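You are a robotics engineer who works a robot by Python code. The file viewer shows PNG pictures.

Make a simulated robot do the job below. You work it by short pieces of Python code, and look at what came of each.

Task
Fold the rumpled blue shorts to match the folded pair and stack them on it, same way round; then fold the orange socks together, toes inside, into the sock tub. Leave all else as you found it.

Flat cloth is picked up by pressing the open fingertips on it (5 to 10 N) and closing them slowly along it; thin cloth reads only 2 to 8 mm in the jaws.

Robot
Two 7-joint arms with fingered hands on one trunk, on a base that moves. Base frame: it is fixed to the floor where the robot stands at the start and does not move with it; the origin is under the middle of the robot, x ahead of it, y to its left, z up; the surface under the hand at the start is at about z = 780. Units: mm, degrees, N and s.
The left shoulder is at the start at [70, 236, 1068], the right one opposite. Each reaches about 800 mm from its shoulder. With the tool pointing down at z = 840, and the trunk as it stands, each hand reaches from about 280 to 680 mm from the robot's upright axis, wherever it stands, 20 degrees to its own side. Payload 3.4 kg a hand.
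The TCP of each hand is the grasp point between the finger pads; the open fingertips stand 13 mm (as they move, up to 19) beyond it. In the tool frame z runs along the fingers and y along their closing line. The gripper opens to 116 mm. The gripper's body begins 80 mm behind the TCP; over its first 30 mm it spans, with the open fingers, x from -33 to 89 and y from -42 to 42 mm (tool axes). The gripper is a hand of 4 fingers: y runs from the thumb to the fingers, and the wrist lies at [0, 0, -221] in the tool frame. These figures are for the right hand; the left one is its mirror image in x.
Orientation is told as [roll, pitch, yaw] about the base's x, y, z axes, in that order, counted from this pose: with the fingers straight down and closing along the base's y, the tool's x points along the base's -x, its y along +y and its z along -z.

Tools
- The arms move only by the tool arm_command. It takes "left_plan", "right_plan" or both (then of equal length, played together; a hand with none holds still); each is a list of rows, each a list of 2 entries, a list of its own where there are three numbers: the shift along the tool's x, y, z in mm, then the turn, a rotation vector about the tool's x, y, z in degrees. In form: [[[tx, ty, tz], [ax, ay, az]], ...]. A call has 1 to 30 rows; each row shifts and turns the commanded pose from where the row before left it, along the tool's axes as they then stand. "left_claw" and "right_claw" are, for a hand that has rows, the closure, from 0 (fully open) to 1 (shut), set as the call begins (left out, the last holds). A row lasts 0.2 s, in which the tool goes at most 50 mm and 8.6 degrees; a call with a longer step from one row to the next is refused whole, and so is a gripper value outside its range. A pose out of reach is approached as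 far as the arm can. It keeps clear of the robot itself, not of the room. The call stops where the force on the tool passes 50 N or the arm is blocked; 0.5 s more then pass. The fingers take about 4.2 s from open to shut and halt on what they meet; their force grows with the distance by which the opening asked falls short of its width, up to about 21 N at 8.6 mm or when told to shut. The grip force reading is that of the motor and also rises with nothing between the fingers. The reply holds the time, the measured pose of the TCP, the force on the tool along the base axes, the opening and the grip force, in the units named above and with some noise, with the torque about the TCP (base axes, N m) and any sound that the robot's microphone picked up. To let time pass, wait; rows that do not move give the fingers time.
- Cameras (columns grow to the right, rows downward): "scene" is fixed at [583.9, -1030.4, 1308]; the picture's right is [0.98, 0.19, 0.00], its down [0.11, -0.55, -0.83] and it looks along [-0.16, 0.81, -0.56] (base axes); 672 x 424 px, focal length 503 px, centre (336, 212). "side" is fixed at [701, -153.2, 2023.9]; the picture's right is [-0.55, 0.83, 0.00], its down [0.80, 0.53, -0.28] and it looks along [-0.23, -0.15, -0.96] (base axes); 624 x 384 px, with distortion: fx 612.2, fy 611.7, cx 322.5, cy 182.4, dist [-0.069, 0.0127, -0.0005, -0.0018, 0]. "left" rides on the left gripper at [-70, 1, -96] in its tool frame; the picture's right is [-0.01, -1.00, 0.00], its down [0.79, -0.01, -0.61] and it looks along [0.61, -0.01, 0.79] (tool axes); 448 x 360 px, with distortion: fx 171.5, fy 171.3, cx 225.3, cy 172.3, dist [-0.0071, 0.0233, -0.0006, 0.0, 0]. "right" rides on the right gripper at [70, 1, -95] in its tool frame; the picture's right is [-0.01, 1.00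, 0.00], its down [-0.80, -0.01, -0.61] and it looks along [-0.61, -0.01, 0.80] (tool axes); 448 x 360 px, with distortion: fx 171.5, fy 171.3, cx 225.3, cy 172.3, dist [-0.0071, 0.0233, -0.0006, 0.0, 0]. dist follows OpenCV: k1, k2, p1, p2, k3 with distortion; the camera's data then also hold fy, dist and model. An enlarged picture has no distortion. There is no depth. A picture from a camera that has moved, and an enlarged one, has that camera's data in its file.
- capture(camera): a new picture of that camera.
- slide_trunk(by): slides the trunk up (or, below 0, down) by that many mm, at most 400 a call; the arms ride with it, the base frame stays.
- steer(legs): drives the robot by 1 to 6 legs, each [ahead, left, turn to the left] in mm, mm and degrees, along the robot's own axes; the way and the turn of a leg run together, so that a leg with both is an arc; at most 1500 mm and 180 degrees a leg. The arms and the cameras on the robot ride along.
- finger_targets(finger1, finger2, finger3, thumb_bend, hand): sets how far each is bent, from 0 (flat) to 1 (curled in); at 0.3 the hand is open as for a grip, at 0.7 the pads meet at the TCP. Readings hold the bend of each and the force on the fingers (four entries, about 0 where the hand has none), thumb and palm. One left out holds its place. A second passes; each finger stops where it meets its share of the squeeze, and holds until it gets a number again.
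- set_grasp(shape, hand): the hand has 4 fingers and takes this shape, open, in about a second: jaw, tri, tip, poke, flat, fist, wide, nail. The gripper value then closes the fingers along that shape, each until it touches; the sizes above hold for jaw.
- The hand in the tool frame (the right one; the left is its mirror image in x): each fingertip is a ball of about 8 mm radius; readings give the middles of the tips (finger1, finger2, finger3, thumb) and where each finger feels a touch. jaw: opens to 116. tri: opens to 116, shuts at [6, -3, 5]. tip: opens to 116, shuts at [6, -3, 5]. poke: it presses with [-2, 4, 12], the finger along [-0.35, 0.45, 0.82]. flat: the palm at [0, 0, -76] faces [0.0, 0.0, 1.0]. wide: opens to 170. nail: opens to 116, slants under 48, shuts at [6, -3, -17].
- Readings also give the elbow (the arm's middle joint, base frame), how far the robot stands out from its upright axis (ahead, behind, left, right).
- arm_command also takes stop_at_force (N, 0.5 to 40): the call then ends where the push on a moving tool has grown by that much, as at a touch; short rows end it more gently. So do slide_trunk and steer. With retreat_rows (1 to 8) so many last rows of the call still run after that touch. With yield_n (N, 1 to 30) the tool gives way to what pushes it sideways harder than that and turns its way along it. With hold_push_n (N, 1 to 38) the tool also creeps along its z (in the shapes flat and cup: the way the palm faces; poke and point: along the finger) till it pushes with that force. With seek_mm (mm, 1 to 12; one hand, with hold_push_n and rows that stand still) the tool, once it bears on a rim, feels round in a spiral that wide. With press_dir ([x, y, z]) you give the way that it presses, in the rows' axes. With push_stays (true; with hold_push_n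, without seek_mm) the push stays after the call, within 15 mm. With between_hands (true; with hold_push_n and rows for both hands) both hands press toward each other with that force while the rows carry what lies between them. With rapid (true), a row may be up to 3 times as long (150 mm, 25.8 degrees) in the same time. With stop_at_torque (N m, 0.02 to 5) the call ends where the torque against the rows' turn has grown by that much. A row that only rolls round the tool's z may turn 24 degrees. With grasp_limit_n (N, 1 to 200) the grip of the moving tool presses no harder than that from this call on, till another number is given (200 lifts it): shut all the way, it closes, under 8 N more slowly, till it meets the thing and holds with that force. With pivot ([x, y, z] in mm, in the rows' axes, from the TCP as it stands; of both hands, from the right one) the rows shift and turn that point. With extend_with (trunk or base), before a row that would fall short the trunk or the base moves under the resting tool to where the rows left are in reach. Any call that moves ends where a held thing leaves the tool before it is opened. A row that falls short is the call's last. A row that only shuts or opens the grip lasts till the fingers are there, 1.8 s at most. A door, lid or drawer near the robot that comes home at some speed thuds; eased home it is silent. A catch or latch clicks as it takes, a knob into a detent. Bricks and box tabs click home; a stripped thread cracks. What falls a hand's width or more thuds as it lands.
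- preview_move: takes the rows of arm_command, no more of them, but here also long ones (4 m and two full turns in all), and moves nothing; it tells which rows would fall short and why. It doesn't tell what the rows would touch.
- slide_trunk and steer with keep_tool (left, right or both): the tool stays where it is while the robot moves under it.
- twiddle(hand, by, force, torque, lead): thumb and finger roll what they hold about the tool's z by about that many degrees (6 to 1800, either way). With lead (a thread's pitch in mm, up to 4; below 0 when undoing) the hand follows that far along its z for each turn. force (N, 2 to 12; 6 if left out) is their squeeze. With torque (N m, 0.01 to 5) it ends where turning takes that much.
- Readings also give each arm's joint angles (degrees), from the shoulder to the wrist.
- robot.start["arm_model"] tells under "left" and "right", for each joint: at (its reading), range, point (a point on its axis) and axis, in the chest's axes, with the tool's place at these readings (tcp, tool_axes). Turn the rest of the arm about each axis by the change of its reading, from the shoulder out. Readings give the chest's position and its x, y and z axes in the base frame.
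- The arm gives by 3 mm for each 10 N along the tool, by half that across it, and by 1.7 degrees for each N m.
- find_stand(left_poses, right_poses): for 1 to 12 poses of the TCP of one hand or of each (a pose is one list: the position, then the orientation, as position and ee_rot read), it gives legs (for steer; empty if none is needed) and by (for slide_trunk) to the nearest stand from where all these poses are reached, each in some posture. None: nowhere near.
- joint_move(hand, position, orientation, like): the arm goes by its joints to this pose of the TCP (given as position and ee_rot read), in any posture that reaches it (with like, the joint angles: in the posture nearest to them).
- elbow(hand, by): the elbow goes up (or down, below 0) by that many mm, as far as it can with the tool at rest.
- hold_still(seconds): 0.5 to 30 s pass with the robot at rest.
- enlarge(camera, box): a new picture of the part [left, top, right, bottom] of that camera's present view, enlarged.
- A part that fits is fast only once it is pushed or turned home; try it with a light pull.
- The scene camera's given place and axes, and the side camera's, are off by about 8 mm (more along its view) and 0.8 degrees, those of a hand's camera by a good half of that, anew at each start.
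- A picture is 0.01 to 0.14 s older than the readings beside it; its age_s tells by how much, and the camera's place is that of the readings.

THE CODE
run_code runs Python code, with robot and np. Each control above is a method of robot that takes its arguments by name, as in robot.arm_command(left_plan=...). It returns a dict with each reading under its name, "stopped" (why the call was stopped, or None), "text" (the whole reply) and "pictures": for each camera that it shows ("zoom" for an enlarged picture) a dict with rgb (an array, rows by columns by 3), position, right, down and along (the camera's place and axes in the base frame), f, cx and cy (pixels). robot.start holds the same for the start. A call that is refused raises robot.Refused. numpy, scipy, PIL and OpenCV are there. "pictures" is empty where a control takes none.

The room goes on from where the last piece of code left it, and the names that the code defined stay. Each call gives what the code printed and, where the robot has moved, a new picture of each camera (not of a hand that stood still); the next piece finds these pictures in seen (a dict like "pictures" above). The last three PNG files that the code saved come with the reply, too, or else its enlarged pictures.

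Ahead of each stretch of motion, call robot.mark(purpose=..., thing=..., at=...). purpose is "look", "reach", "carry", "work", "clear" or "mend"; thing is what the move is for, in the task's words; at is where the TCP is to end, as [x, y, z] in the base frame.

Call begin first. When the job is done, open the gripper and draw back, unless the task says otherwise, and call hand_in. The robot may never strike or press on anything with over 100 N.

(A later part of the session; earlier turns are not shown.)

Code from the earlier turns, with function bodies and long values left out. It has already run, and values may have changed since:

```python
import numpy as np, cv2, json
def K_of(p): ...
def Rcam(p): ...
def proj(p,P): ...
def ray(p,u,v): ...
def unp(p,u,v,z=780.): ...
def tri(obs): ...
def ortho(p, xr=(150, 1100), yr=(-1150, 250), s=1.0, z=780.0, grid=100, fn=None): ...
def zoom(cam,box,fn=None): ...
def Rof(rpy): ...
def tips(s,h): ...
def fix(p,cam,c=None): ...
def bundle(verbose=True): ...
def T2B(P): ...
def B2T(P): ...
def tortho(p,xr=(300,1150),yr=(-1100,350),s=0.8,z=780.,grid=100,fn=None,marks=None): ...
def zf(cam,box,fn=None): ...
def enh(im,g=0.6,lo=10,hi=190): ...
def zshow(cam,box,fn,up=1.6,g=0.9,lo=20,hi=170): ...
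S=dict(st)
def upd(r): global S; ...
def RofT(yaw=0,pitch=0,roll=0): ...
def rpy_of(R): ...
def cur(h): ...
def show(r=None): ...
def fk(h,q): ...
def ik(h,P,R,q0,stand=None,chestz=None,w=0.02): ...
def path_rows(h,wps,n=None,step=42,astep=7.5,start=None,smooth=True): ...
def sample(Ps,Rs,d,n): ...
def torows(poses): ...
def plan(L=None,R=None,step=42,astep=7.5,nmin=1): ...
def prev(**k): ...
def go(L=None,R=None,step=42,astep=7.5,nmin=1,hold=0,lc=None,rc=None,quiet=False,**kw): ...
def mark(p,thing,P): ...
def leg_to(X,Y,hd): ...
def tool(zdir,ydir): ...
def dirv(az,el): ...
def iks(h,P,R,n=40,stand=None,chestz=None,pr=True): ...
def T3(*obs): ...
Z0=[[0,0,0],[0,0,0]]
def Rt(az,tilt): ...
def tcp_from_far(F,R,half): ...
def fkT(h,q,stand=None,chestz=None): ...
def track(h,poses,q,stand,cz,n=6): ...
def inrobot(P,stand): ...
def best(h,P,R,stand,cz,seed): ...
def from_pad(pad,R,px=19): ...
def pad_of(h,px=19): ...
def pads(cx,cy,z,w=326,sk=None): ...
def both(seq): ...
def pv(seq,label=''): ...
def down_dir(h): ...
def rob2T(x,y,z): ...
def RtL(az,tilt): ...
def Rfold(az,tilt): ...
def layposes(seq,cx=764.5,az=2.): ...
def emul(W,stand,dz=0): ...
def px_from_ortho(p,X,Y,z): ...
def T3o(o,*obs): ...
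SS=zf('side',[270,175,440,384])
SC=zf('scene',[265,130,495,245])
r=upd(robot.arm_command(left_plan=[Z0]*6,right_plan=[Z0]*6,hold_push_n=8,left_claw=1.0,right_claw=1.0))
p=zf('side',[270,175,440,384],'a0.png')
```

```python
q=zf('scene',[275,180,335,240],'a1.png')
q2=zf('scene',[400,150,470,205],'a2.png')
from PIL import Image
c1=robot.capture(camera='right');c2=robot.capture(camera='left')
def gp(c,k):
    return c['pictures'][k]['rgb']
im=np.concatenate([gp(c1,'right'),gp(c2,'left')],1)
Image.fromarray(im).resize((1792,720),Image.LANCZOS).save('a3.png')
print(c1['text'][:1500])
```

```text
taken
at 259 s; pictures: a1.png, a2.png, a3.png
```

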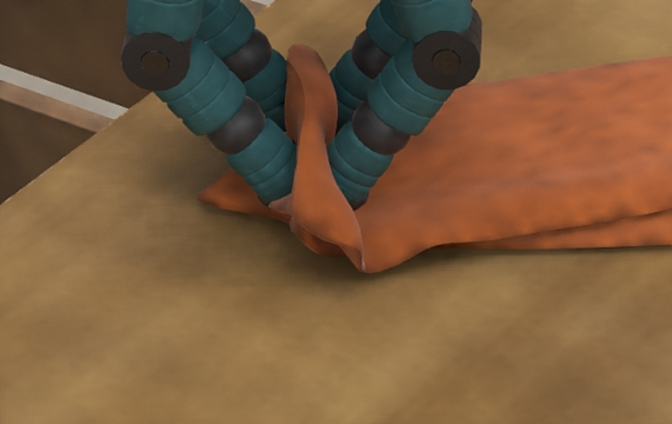

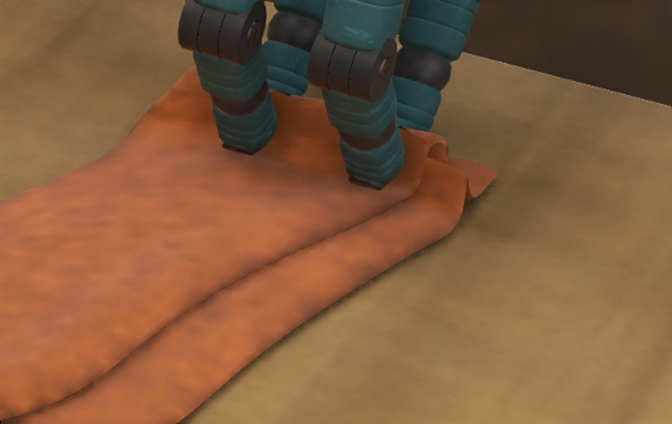

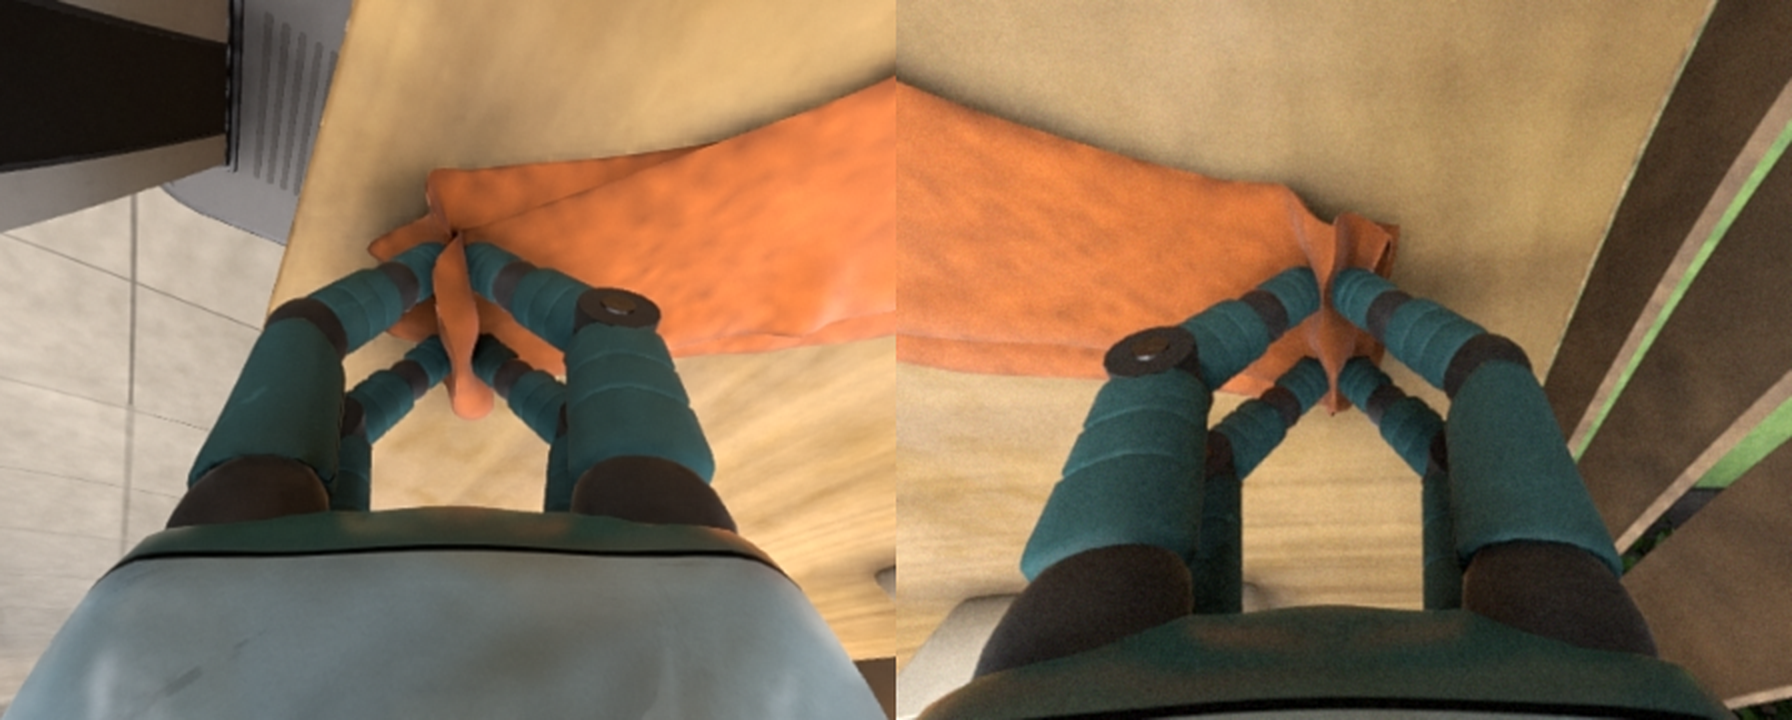

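```python
P0=B2T(cur('right')[0]);print(P0)
E=np.array([570.9,36.2]);u=(E-P0[:2]);Lc=np.linalg.norm(u);u/=Lc
prof=[(7,822),(33,856),(82,872),(128,859),(157,833),(168,812)]
WR=[(np.array([*(P0[:2]+u*s*Lc/168),z]),Rt(30+27*s/168,0)) for s,z in prof]
r=prev(R=WR,step=26)
WR2=WR+[(np.array([*(E+dirv(55,0)[:2]*22),818]),Rt(57,0)),(np.array([*(E+dirv(55,0)[:2]*28),860]),Rt(57,0)),(np.array([540,-40,915]),Rt(45,0)),(np.array([480,-230,930]),Rt(30,0))]
r=prev(R=WR2,step=30)
```

```text
[447.61025092 -78.07664997 797.1       ]
9 rows: right hand would fall short: row 9 (row 9: the arm would meet the robot's body; short by 17.0 mm and 1.0 degrees; the last pose is in reach with the trunk moved by -50.0 mm; with extend_with the robot looks for a place from which the rows are in reach)
right fingertips at the last pose, as now bent (base frame): [[542.0, -150.0, 803.0], [566.0, -180.0, 804.0], [553.0, -189.0, 804.0], [529.0, -159.0, 802.0]]
21 rows: right hand would fall short: row 8, 9 (row 8: the arm would meet the robot's body; short by 20.0 mm and 1.0 degrees; another posture of the arm reaches the last pose; with extend_with the robot looks for a place from which the rows are in reach)
right fingertips at the last pose, as now bent (base frame): [[372.0, -367.0, 923.0], [380.0, -404.0, 924.0], [364.0, -406.0, 924.0], [356.0, -369.0, 922.0]]
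at 259 s; pictures: scene, side
```

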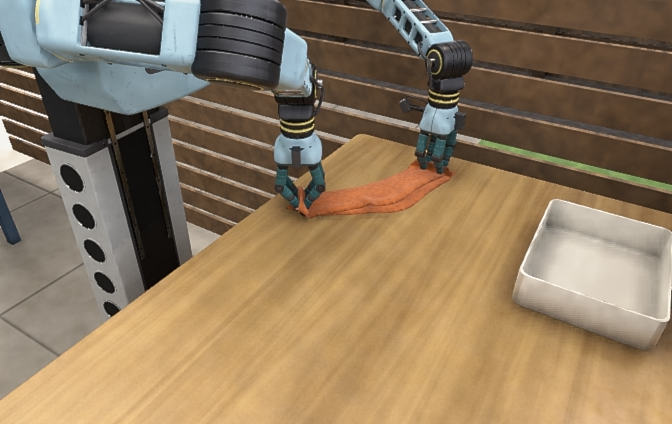

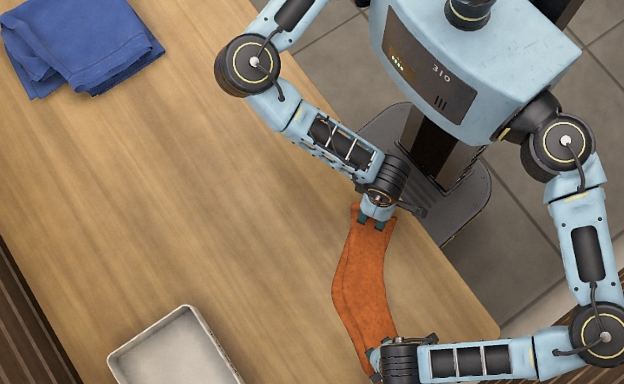

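```python
PL=B2T(cur('left')[0])
def toe_path(tilt=0,daz=27):
    return [(np.array([*(P0[:2]+u*s*Lc/168),z]),Rt(30+daz*s/168,tilt*s/168)) for s,z in prof]
for t in(-8,-14,10):
    print('right tilt',t);prev(R=toe_path(t),step=26)
for t in(-12,-22):
    print('left tilt',t);prev(L=[(PL+[0,0,1],Rt(-92,t*s/168)) for s,z in prof],R=toe_path(0),step=26)
print('daz 10');prev(R=toe_path(0,10),step=26)
```

```text
right tilt -8
9 rows: right hand would fall short: row 8, 9 (row 8: the arm would meet the robot's body; short by 24.0 mm and 3.0 degrees; no clear posture reaches the last pose from here; it does with the base 71.0 mm ahead and 71.0 to the left; it does with the tool turned by [9.0, -12.0, 0.0] degrees about the base axes; with extend_with the robot looks for a place from which the rows are in reach)
right fingertips at the last pose, as now bent (base frame): [[541.0, -150.0, 802.0], [565.0, -180.0, 802.0], [552.0, -189.0, 805.0], [528.0, -160.0, 803.0]]
right tilt -14
9 rows: right hand would fall short: row 7, 8, 9 (row 7: joint 2 at its end (1 is at the shoulder); short by 14.0 mm and 2.0 degrees; no clear posture reaches the last pose from here; it does with the base 71.0 mm ahead and 71.0 to the left; it does with the tool turned by [29.0, -5.0, -5.0] degrees about the base axes; with extend_with the robot looks for a place from which the rows are in reach)
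right fingertips at the last pose, as now bent (base frame): [[541.0, -151.0, 801.0], [565.0, -180.0, 801.0], [552.0, -190.0, 805.0], [528.0, -160.0, 804.0]]
right tilt 10
9 rows: every row is in reach
right fingertips at the last pose, as now bent (base frame): [[542.0, -150.0, 805.0], [566.0, -179.0, 806.0], [553.0, -189.0, 803.0], [530.0, -159.0, 801.0]]
left tilt -12
9 rows: right hand would fall short: row 9 (row 9: the arm would meet the robot's body; short by 17.0 mm and 1.0 degrees; the last pose is in reach with the trunk moved by -50.0 mm; with extend_with the robot looks for a place from which the rows are in reach)
left fingertips at the last pose, as now bent (base frame): [[618.0, -49.0, 788.0], [653.0, -63.0, 789.0], [659.0, -49.0, 791.0], [625.0, -35.0, 792.0]]
right fingertips at the last pose, as now bent (base frame): [[542.0, -150.0, 803.0], [566.0, -180.0, 804.0], [553.0, -189.0, 804.0], [529.0, -159.0, 802.0]]
left tilt -22
9 rows: right hand would fall short: row 9 (row 9: the arm would meet the robot's body; short by 17.0 mm and 1.0 degrees; the last pose is in reach with the trunk moved by -50.0 mm; with extend_with the robot looks for a place from which the rows are in reach)
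left fingertips at the last pose, as now bent (base frame): [[618.0, -48.0, 786.0], [653.0, -62.0, 788.0], [659.0, -48.0, 793.0], [625.0, -35.0, 793.0]]
right fingertips at the last pose, as now bent (base frame): [[542.0, -150.0, 803.0], [566.0, -180.0, 804.0], [553.0, -189.0, 804.0], [529.0, -159.0, 802.0]]
daz 10
9 rows: right hand would fall short: row 9 (row 9: the arm would meet the robot's body; short by 16.0 mm and 0.0 degrees; the last pose is in reach with the trunk moved by -50.0 mm; with extend_with the robot looks for a place from which the rows are in reach)
right fingertips at the last pose, as now bent (base frame): [[548.0, -150.0, 803.0], [562.0, -185.0, 804.0], [547.0, -191.0, 804.0], [533.0, -155.0, 802.0]]
at 259 s; pictures: scene, side
```

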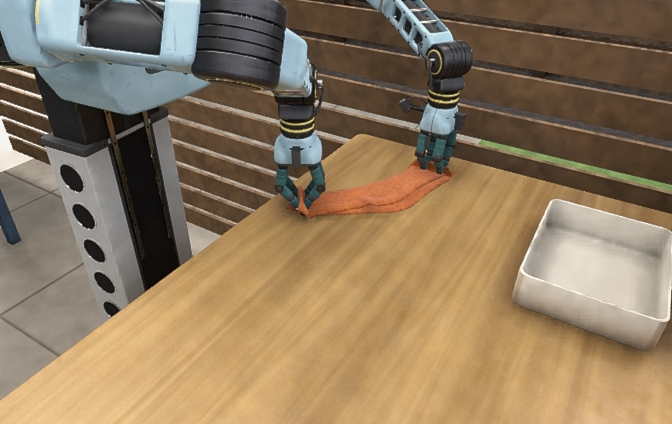

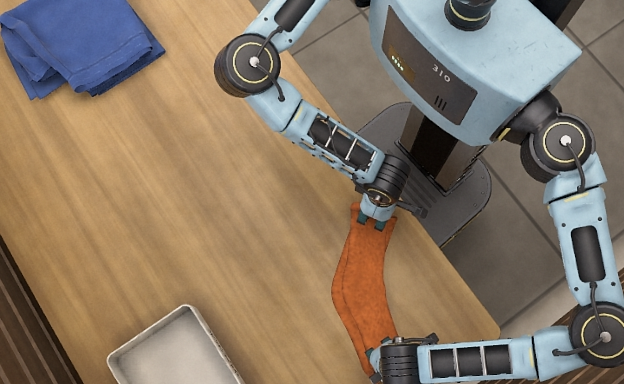

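```python
WR=toe_path(9)
WR2=WR+[(np.array([*(E+dirv(55,0)[:2]*25),815]),Rt(57,18)),(np.array([*(E+dirv(55,0)[:2]*28),860]),Rt(57,20)),(np.array([540,-40,915]),Rt(45,12)),(np.array([480,-230,930]),Rt(30,0))]
r=prev(R=WR2,step=30)
r1=prev(R=WR,step=24)
if 'short' not in r1['text']:
    mark('work','orange socks (fold the toes in)',WR[-1][0])
    r=go(R=WR,step=24,hold=1)
    p=zf('side',[270,175,440,384],'a0.png')
    tortho(p,xr=(380,720),yr=(-170,260),s=2.2,z=785,grid=50,fn='o1.png')
    q=zf('scene',[315,130,475,231],'a1.png')
```

```text
22 rows: every row is in reach
right fingertips at the last pose, as now bent (base frame): [[372.0, -366.0, 923.0], [380.0, -404.0, 924.0], [364.0, -406.0, 924.0], [356.0, -369.0, 922.0]]
10 rows: every row is in reach
right fingertips at the last pose, as now bent (base frame): [[542.0, -150.0, 805.0], [566.0, -180.0, 806.0], [553.0, -189.0, 803.0], [530.0, -159.0, 801.0]]
t 261.7 robot T [ 195. -182.] 5.2 chest z 1163.6
left T [613.7 183.3 798.3] rpyT [-1.000e-01  0.000e+00  1.777e+02] F [-0.4 -0.1  7.2] w 0.0 gf 21.1 ff [0.1, 0.1, 0.0, 0.1, 0.0, 0.0] q [79.3, 65.7, -102.2, 100.6, -99.1, 69.3, 119.4] el [ 356.  305. 1132.]
right T [570.2  34.6 808.5] rpyT [  8.4  -0.2 -33.1] F [0.4 0.1 1.5] w 0.0 gf 20.7 ff [0.0, 0.0, 0.0, 0.1, 0.0, 0.0] q [84.7, -18.3, -111.1, 67.0, 87.4, -63.3, 36.3] el [ 526. -280. 1130.]
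at 262 s; pictures: scene, right, side, a0.png, o1.png, a1.png
```

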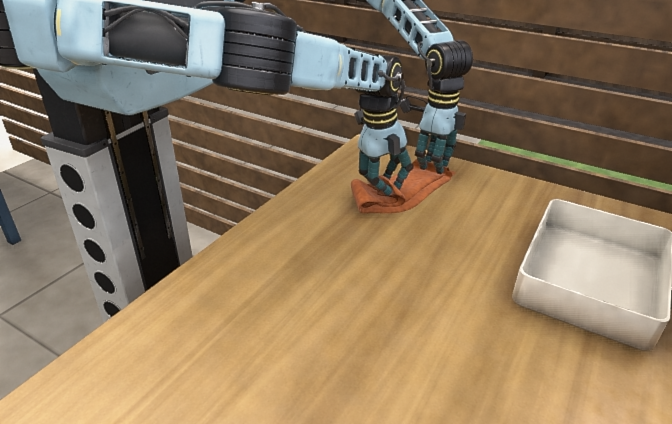

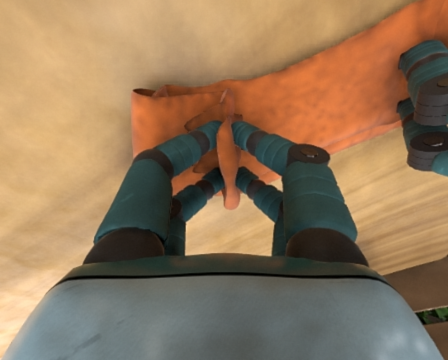

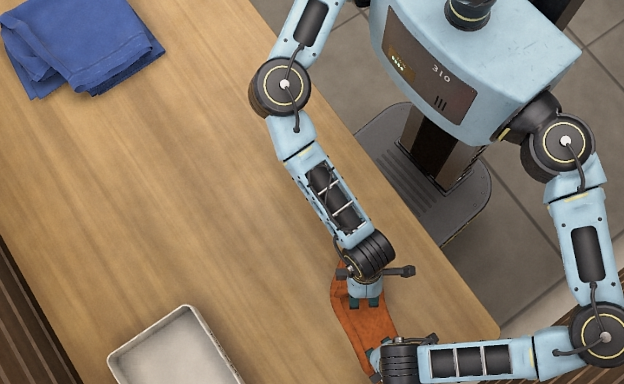

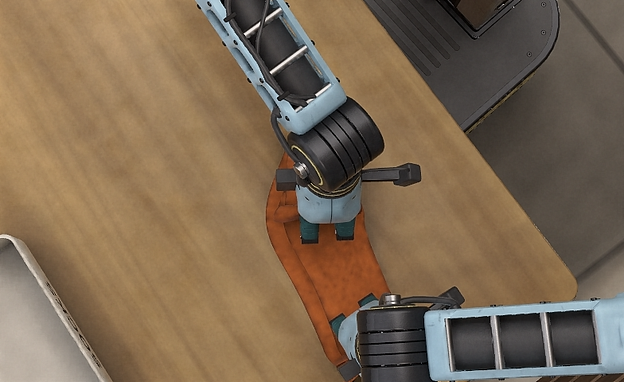

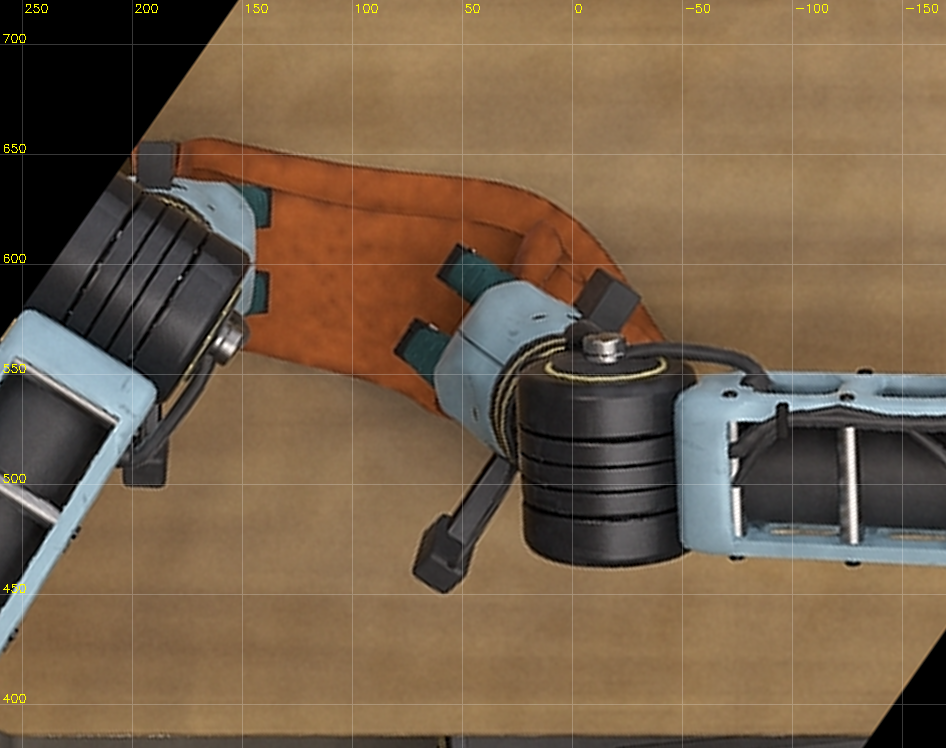

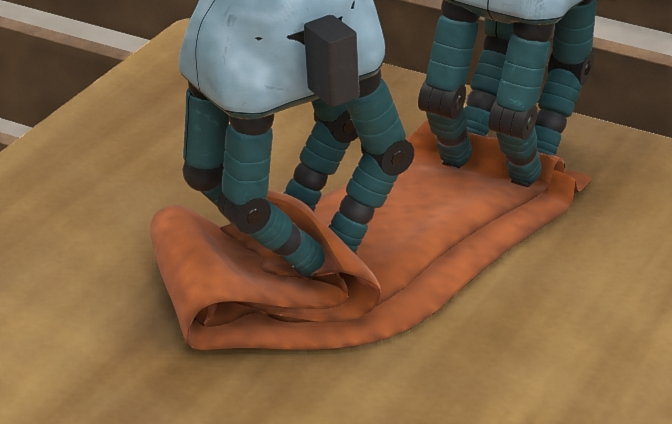

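```python
d55=dirv(55,0)[:2]
W3=[(np.array([*(E+d55*14),815]),Rt(57,13)),(np.array([*(E+d55*40),816]),Rt(57,22)),(np.array([*(E+d55*46),835]),Rt(57,25)),(np.array([*(E+d55*30),885]),Rt(57,24)),(np.array([535,-50,925]),Rt(45,12)),(np.array([470,-260,935]),Rt(20,0))]
r1=prev(R=W3,step=30)
if 'short' not in r1['text']:
    mark('clear','orange socks (toes)',W3[-1][0])
    r=upd(robot.arm_command(right_plan=[Z0],right_claw=0.76))
    r=go(R=W3[:3],step=13,quiet=True)
    r=go(R=W3[3:],step=40)
    p=zf('side',[270,175,440,384],'a0.png')
    tortho(p,xr=(380,720),yr=(-170,260),s=2.2,z=790,grid=50,fn='o1.png')
    q=zf('scene',[315,130,475,231],'a1.png')
```

```text
16 rows: every row is in reach
right fingertips at the last pose, as now bent (base frame): [[356.0, -393.0, 928.0], [358.0, -431.0, 929.0], [342.0, -431.0, 929.0], [340.0, -393.0, 927.0]]
t 268.3 robot T [ 195. -182.] 5.2 chest z 1163.4
left T [613.7 183.1 798.3] rpyT [ -0.2   0.  177.7] F [-0.5 -0.2  7.6] w 0.0 gf 20.8 ff [0.0, 0.0, 0.0, 0.1, 0.0, 0.1] q [79.3, 65.7, -102.2, 100.5, -99.0, 69.3, 119.3] el [ 356.  305. 1132.]
right T [ 471.  -261.   933.5] rpyT [  0.3   0.1 -69.8] F [0.5 0.4 0. ] w 27.2 gf 0.1 ff [0.0, 0.0, 0.0, 0.0, 0.0, 0.0] q [112.1, 40.9, -110.3, 143.8, 95.3, -73.4, 84.4] el [ 514. -552. 1239.]
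at 268 s; pictures: scene, right, side, a0.png, o1.png, a1.png
```

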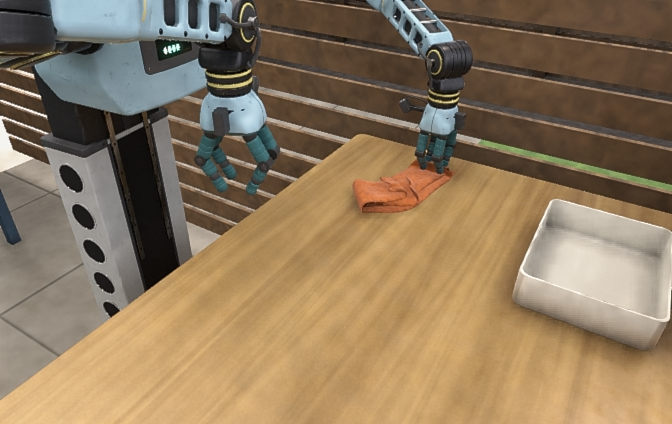

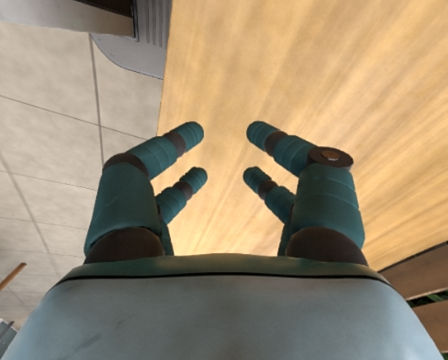

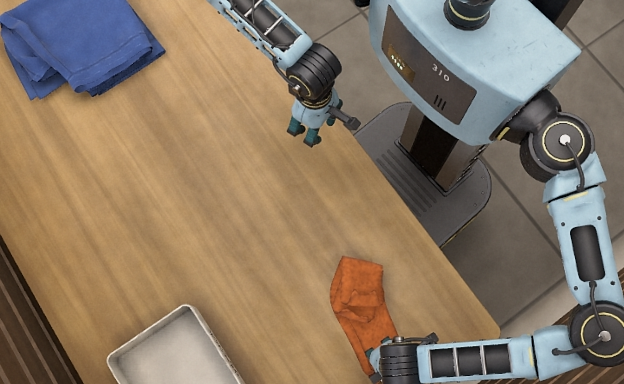

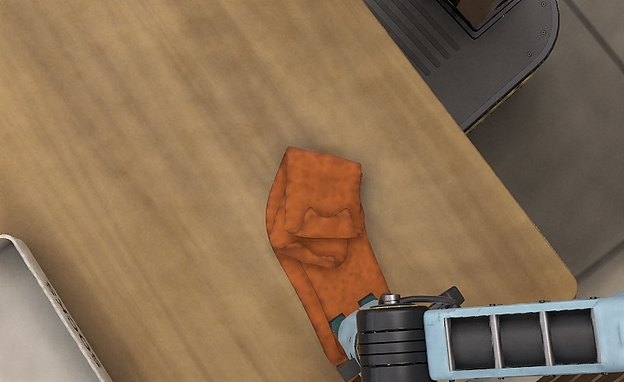

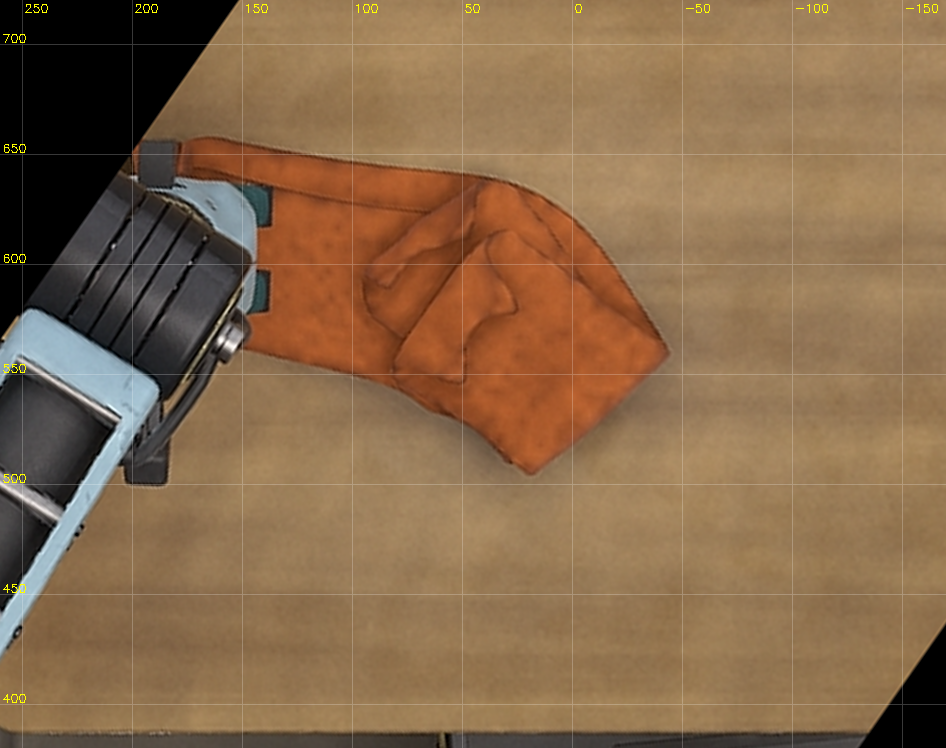

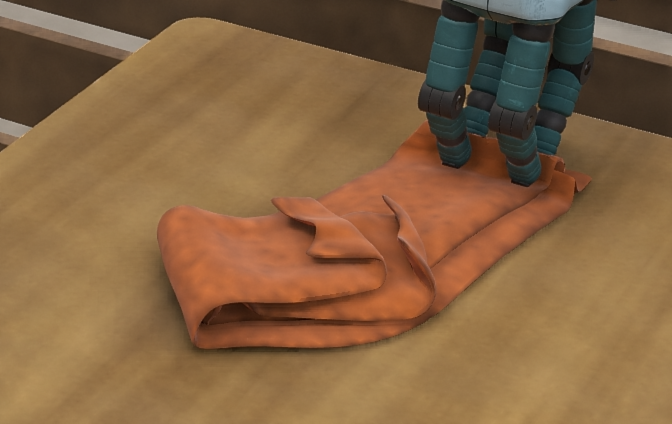

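```python
q=zf('scene',[345,160,435,217],'a1.png')
p=zf('side',[315,245,410,345],'a0.png')
PL=B2T(cur('left')[0])
EL=np.array([558,10.]);uL=EL-PL[:2];LL=np.linalg.norm(uL);uL/=LL;print(LL,np.degrees(np.arctan2(uL[1],uL[0])))
profL=[(6,824),(32,862),(82,884),(132,873),(168,846),(182,822)]
def cuff_path(tilt=0,az1=-121):
    return [(np.array([*(PL[:2]+uL*s*LL/182),z]),Rt(-92+(az1+92)*s/182,tilt*s/182)) for s,z in profL]
for t in(0,-15,-30,-45):
    print(t);prev(L=cuff_path(t),step=26)
print([ (j['range']) for j in robot.start['arm_model']['left']['joints']] if 'joints' in robot.start['arm_model']['left'] else robot.start['arm_model']['left'].keys())
```

```text
181.8624278140962 -107.84964026751237
0
10 rows: every row is in reach
left fingertips at the last pose, as now bent (base frame): [[504.0, -181.0, 812.0], [528.0, -211.0, 813.0], [541.0, -201.0, 812.0], [517.0, -172.0, 813.0]]
-15
10 rows: every row is in reach
left fingertips at the last pose, as now bent (base frame): [[506.0, -180.0, 810.0], [530.0, -210.0, 811.0], [542.0, -200.0, 814.0], [518.0, -172.0, 815.0]]
-30
10 rows: every row is in reach
left fingertips at the last pose, as now bent (base frame): [[508.0, -179.0, 808.0], [532.0, -208.0, 809.0], [543.0, -199.0, 816.0], [519.0, -171.0, 817.0]]
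-45
10 rows: every row is in reach
left fingertips at the last pose, as now bent (base frame): [[510.0, -177.0, 806.0], [534.0, -207.0, 808.0], [543.0, -199.0, 818.0], [519.0, -171.0, 819.0]]
dict_keys(['at', 'range', 'point', 'axis', 'slides', 'tcp', 'tool_axes'])
at 268 s; pictures: scene, side, a1.png, a0.png
```

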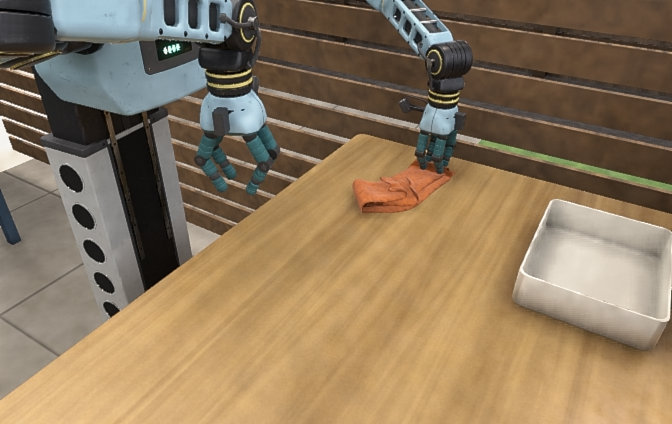

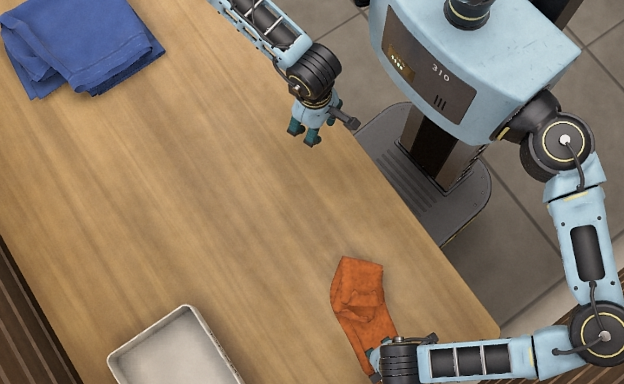

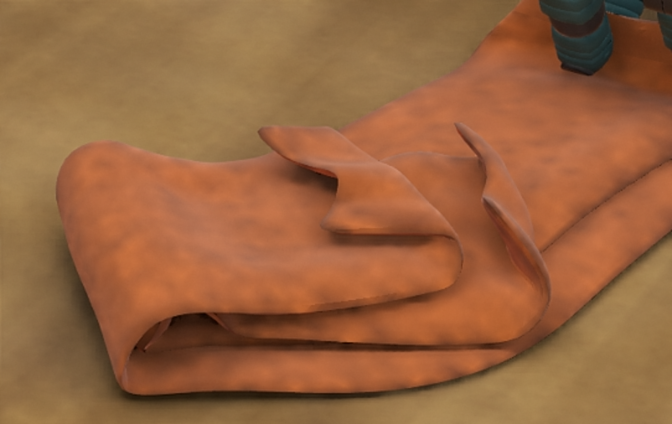

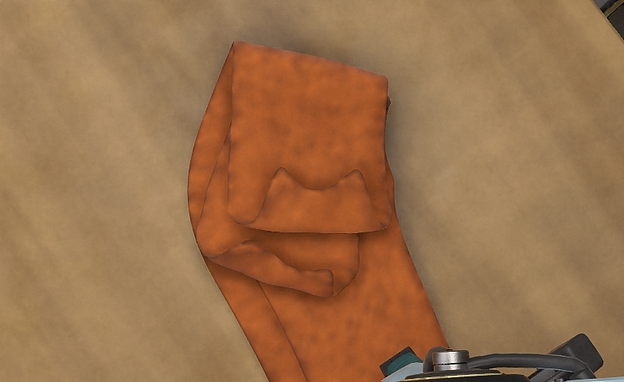

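```python
print(robot.start['arm_model']['left']['range'])
WL=cuff_path(-40)
r1=prev(L=WL,step=22)
if 'short' not in r1['text']:
    mark('work','orange socks (fold the cuffs over the toes)',WL[-1][0])
    r=go(L=WL,step=22,hold=1)
    p=zf('side',[270,175,440,384],'a0.png')
    q=zf('scene',[315,130,475,231],'a1.png')
```

```text
[[-66.0, 170.0], [-23.0, 147.0], [-147.0, 147.0], [2.0, 144.0], [-164.0, 164.0], [-115.0, 115.0], [-172.0, 172.0]]
12 rows: every row is in reach
left fingertips at the last pose, as now bent (base frame): [[509.0, -177.0, 807.0], [533.0, -207.0, 808.0], [543.0, -199.0, 818.0], [519.0, -171.0, 818.0]]
t 272.1 robot T [ 195. -182.] 5.2 chest z 1162.8
left T [557.9  11.4 818.4] rpyT [-3.970e+01 -1.000e-01  1.489e+02] F [ 0.2 -0.6  1.2] w 0.0 gf 21.2 ff [0.1, 0.0, 0.0, 0.1, 0.1, 0.0] q [79.8, 25.2, -115.5, 120.3, -130.6, 106.3, 155.7] el [ 488.  172. 1105.]
right T [ 471.6 -261.6  933.8] rpyT [  0.2   0.2 -69.8] F [ 0.3 -0.1  0. ] w 27.2 gf 0.0 ff [0.1, 0.0, 0.0, 0.0, 0.0, 0.1] q [112.2, 40.9, -110.1, 143.9, 95.6, -73.5, 84.4] el [ 514. -552. 1239.]
at 272 s; pictures: scene, left, side, a0.png, a1.png
```

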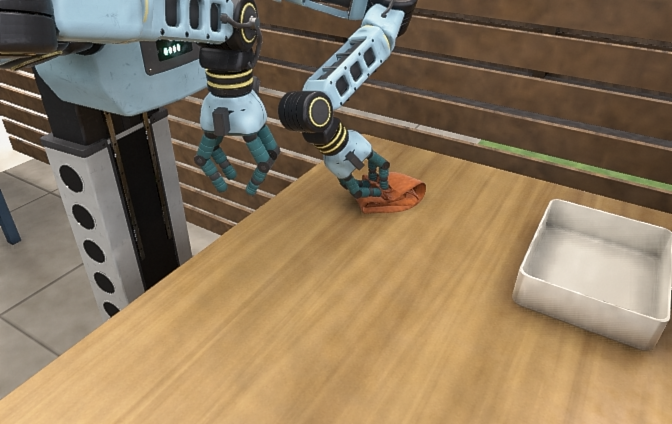

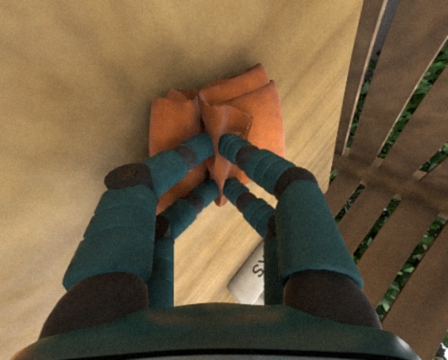

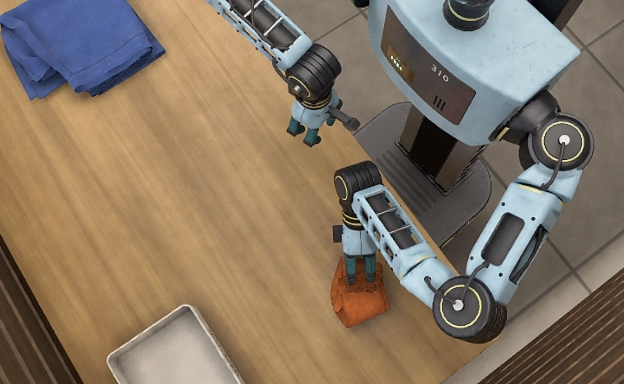

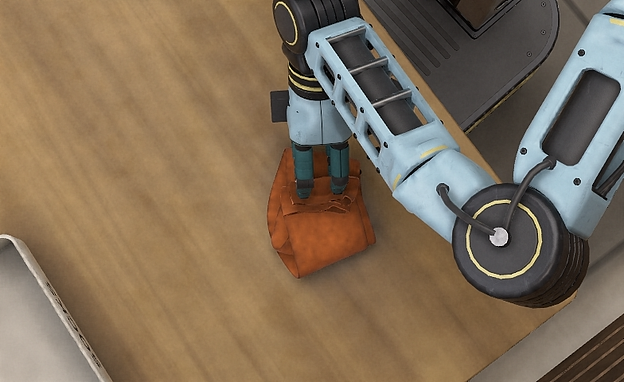

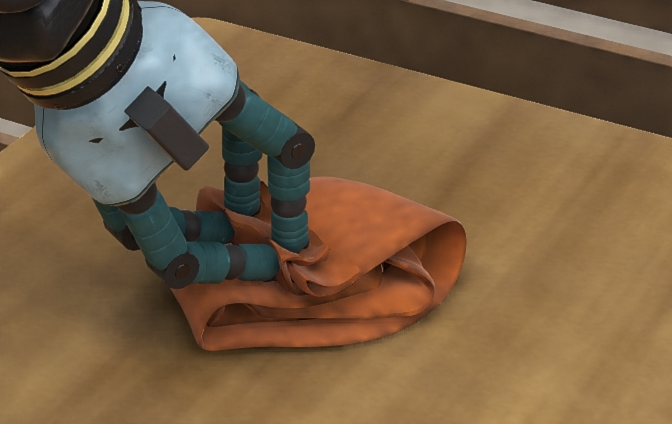

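```python
q=zf('scene',[345,160,435,217],'a1.png')
p=zf('side',[315,245,410,345],'a0.png')
tortho(p,xr=(470,680),yr=(-80,150),s=4,z=808,grid=25,fn='o1.png',marks=None)
```

```text
at 272 s; pictures: a1.png, a0.png, o1.png
```

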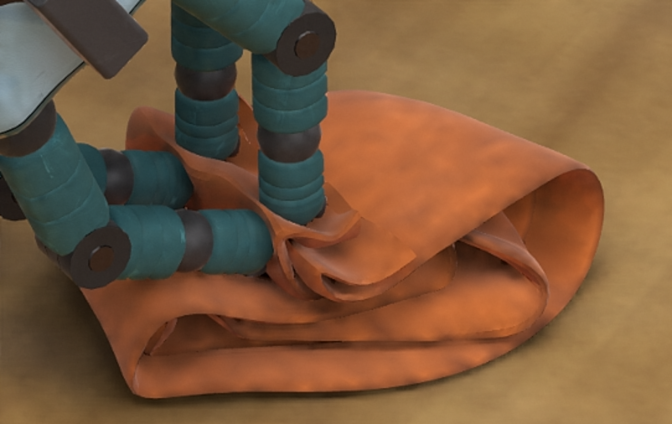

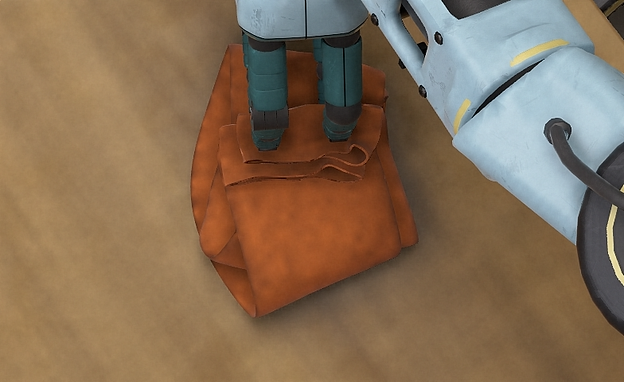

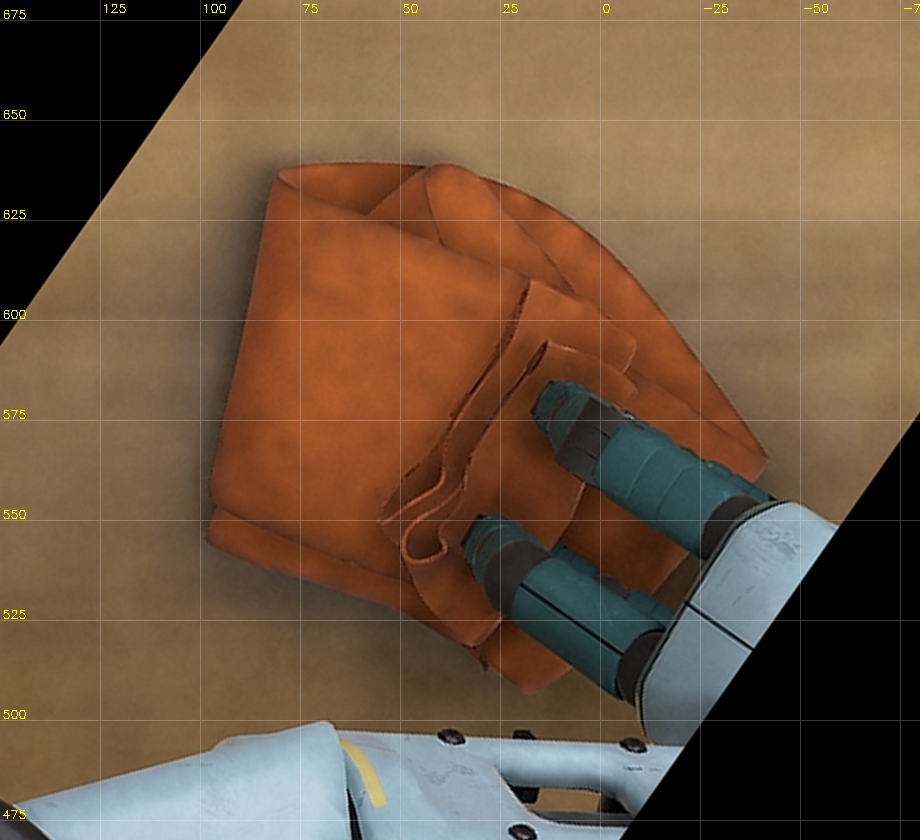

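```python
PA=np.array([558,-3.5,823.])
mark('work','orange socks (snug the cuffs over the toes)',PA)
r=go(L=[(PA,Rt(-119,-40))],step=8,quiet=True)
PB=np.array([560,0,834.])
W=[(PA+[0,0,5],Rt(-119,-34)),(PB,Rt(-119,-4))]
r1=prev(L=W,step=10,astep=3.4)
mark('clear','orange socks (cuffs)',PB)
r=go(L=W,step=10,astep=3.4,lc=0.45,hold=1)
q=zf('scene',[345,160,435,217],'a1.png')
p=zf('side',[315,245,410,345],'a0.png')
print(tips(S,'left'))
```

```text
11 rows: every row is in reach
left fingertips at the last pose, as now bent (base frame): [[503.0, -193.0, 827.0], [529.0, -221.0, 828.0], [541.0, -211.0, 829.0], [515.0, -183.0, 830.0]]
t 275.6 robot T [ 195. -182.] 5.2 chest z 1163.5
left T [5.606e+02 2.000e-01 8.338e+02] rpyT [ -4.5   0.2 150.9] F [-0.2 -0.2 -0.4] w 63.4 gf 0.1 ff [0.1, 0.0, 0.0, 0.0, 0.0, 0.0] q [79.4, 47.5, -99.9, 122.0, -109.3, 81.9, 132.8] el [ 429.  257. 1121.]
right T [ 471.5 -261.2  933.8] rpyT [  0.2   0.1 -69.8] F [ 0.4 -0.1  0.2] w 27.2 gf 0.1 ff [0.1, 0.1, 0.0, 0.1, 0.0, 0.0] q [112.2, 40.9, -110.3, 143.9, 95.4, -73.4, 84.5] el [ 514. -552. 1239.]
[[ 480.84192049 -210.77108402  825.93913905]
 [ 505.39508574 -240.03848796  825.27495292]
 [ 566.27931561 -188.96754308  832.63220394]
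 [ 542.07636353 -159.93551648  831.80241943]]
at 276 s; pictures: scene, left, side, a1.png, a0.png
```

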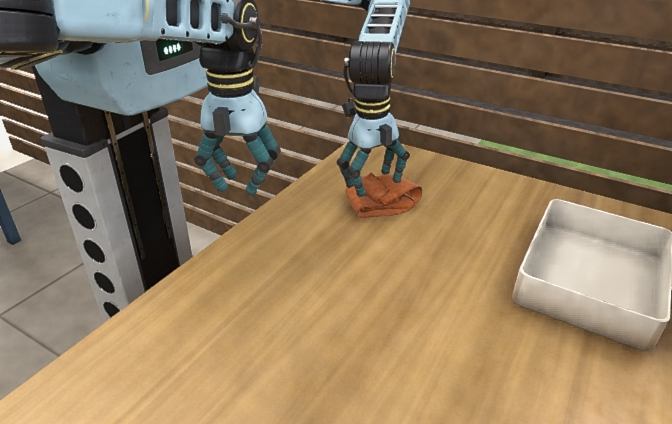

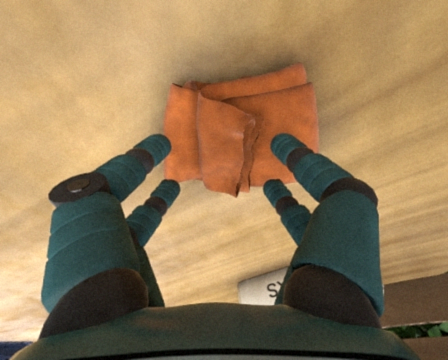

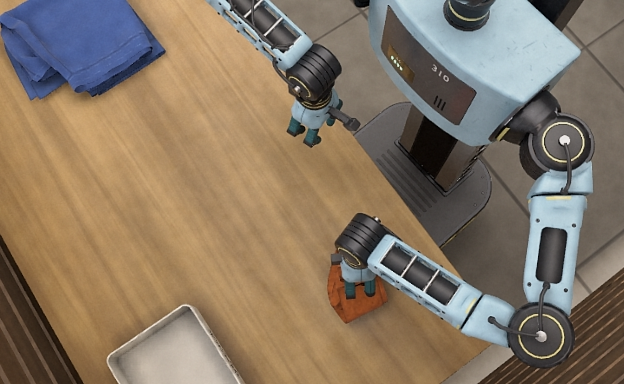

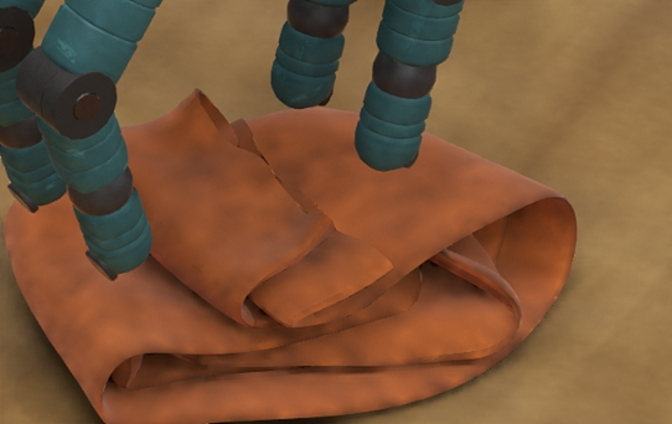

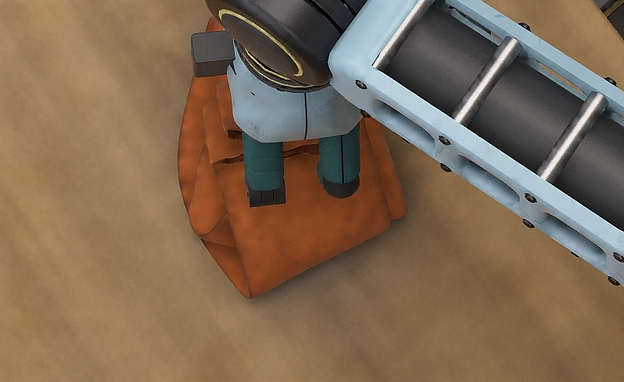

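```python
p=zf('side',[315,245,410,345])
tortho(p,xr=(470,680),yr=(-90,140),s=4,z=805,grid=25,fn='o1.png')
pl=fix(seen['left'],'left')
tortho(pl,xr=(470,680),yr=(-90,140),s=4,z=805,grid=25,fn='o2.png')
print({k:v for k,v in S.items() if 'stand' in k or 'ahead' in k or 'chest' in k})
ps=zf('side',[380,90,500,250],'a0.png')
```

```text
{'stands out': [440.0, 260.0, 480.0, 460.0], 'chest position': [120.1, -244.0, 1163.5], 'chest axes': [[0.9628, -0.2702, -0.0023], [0.2702, 0.9628, -0.0002], [0.0023, -0.0005, 1.0]]}
at 276 s; pictures: o1.png, o2.png, a0.png
```

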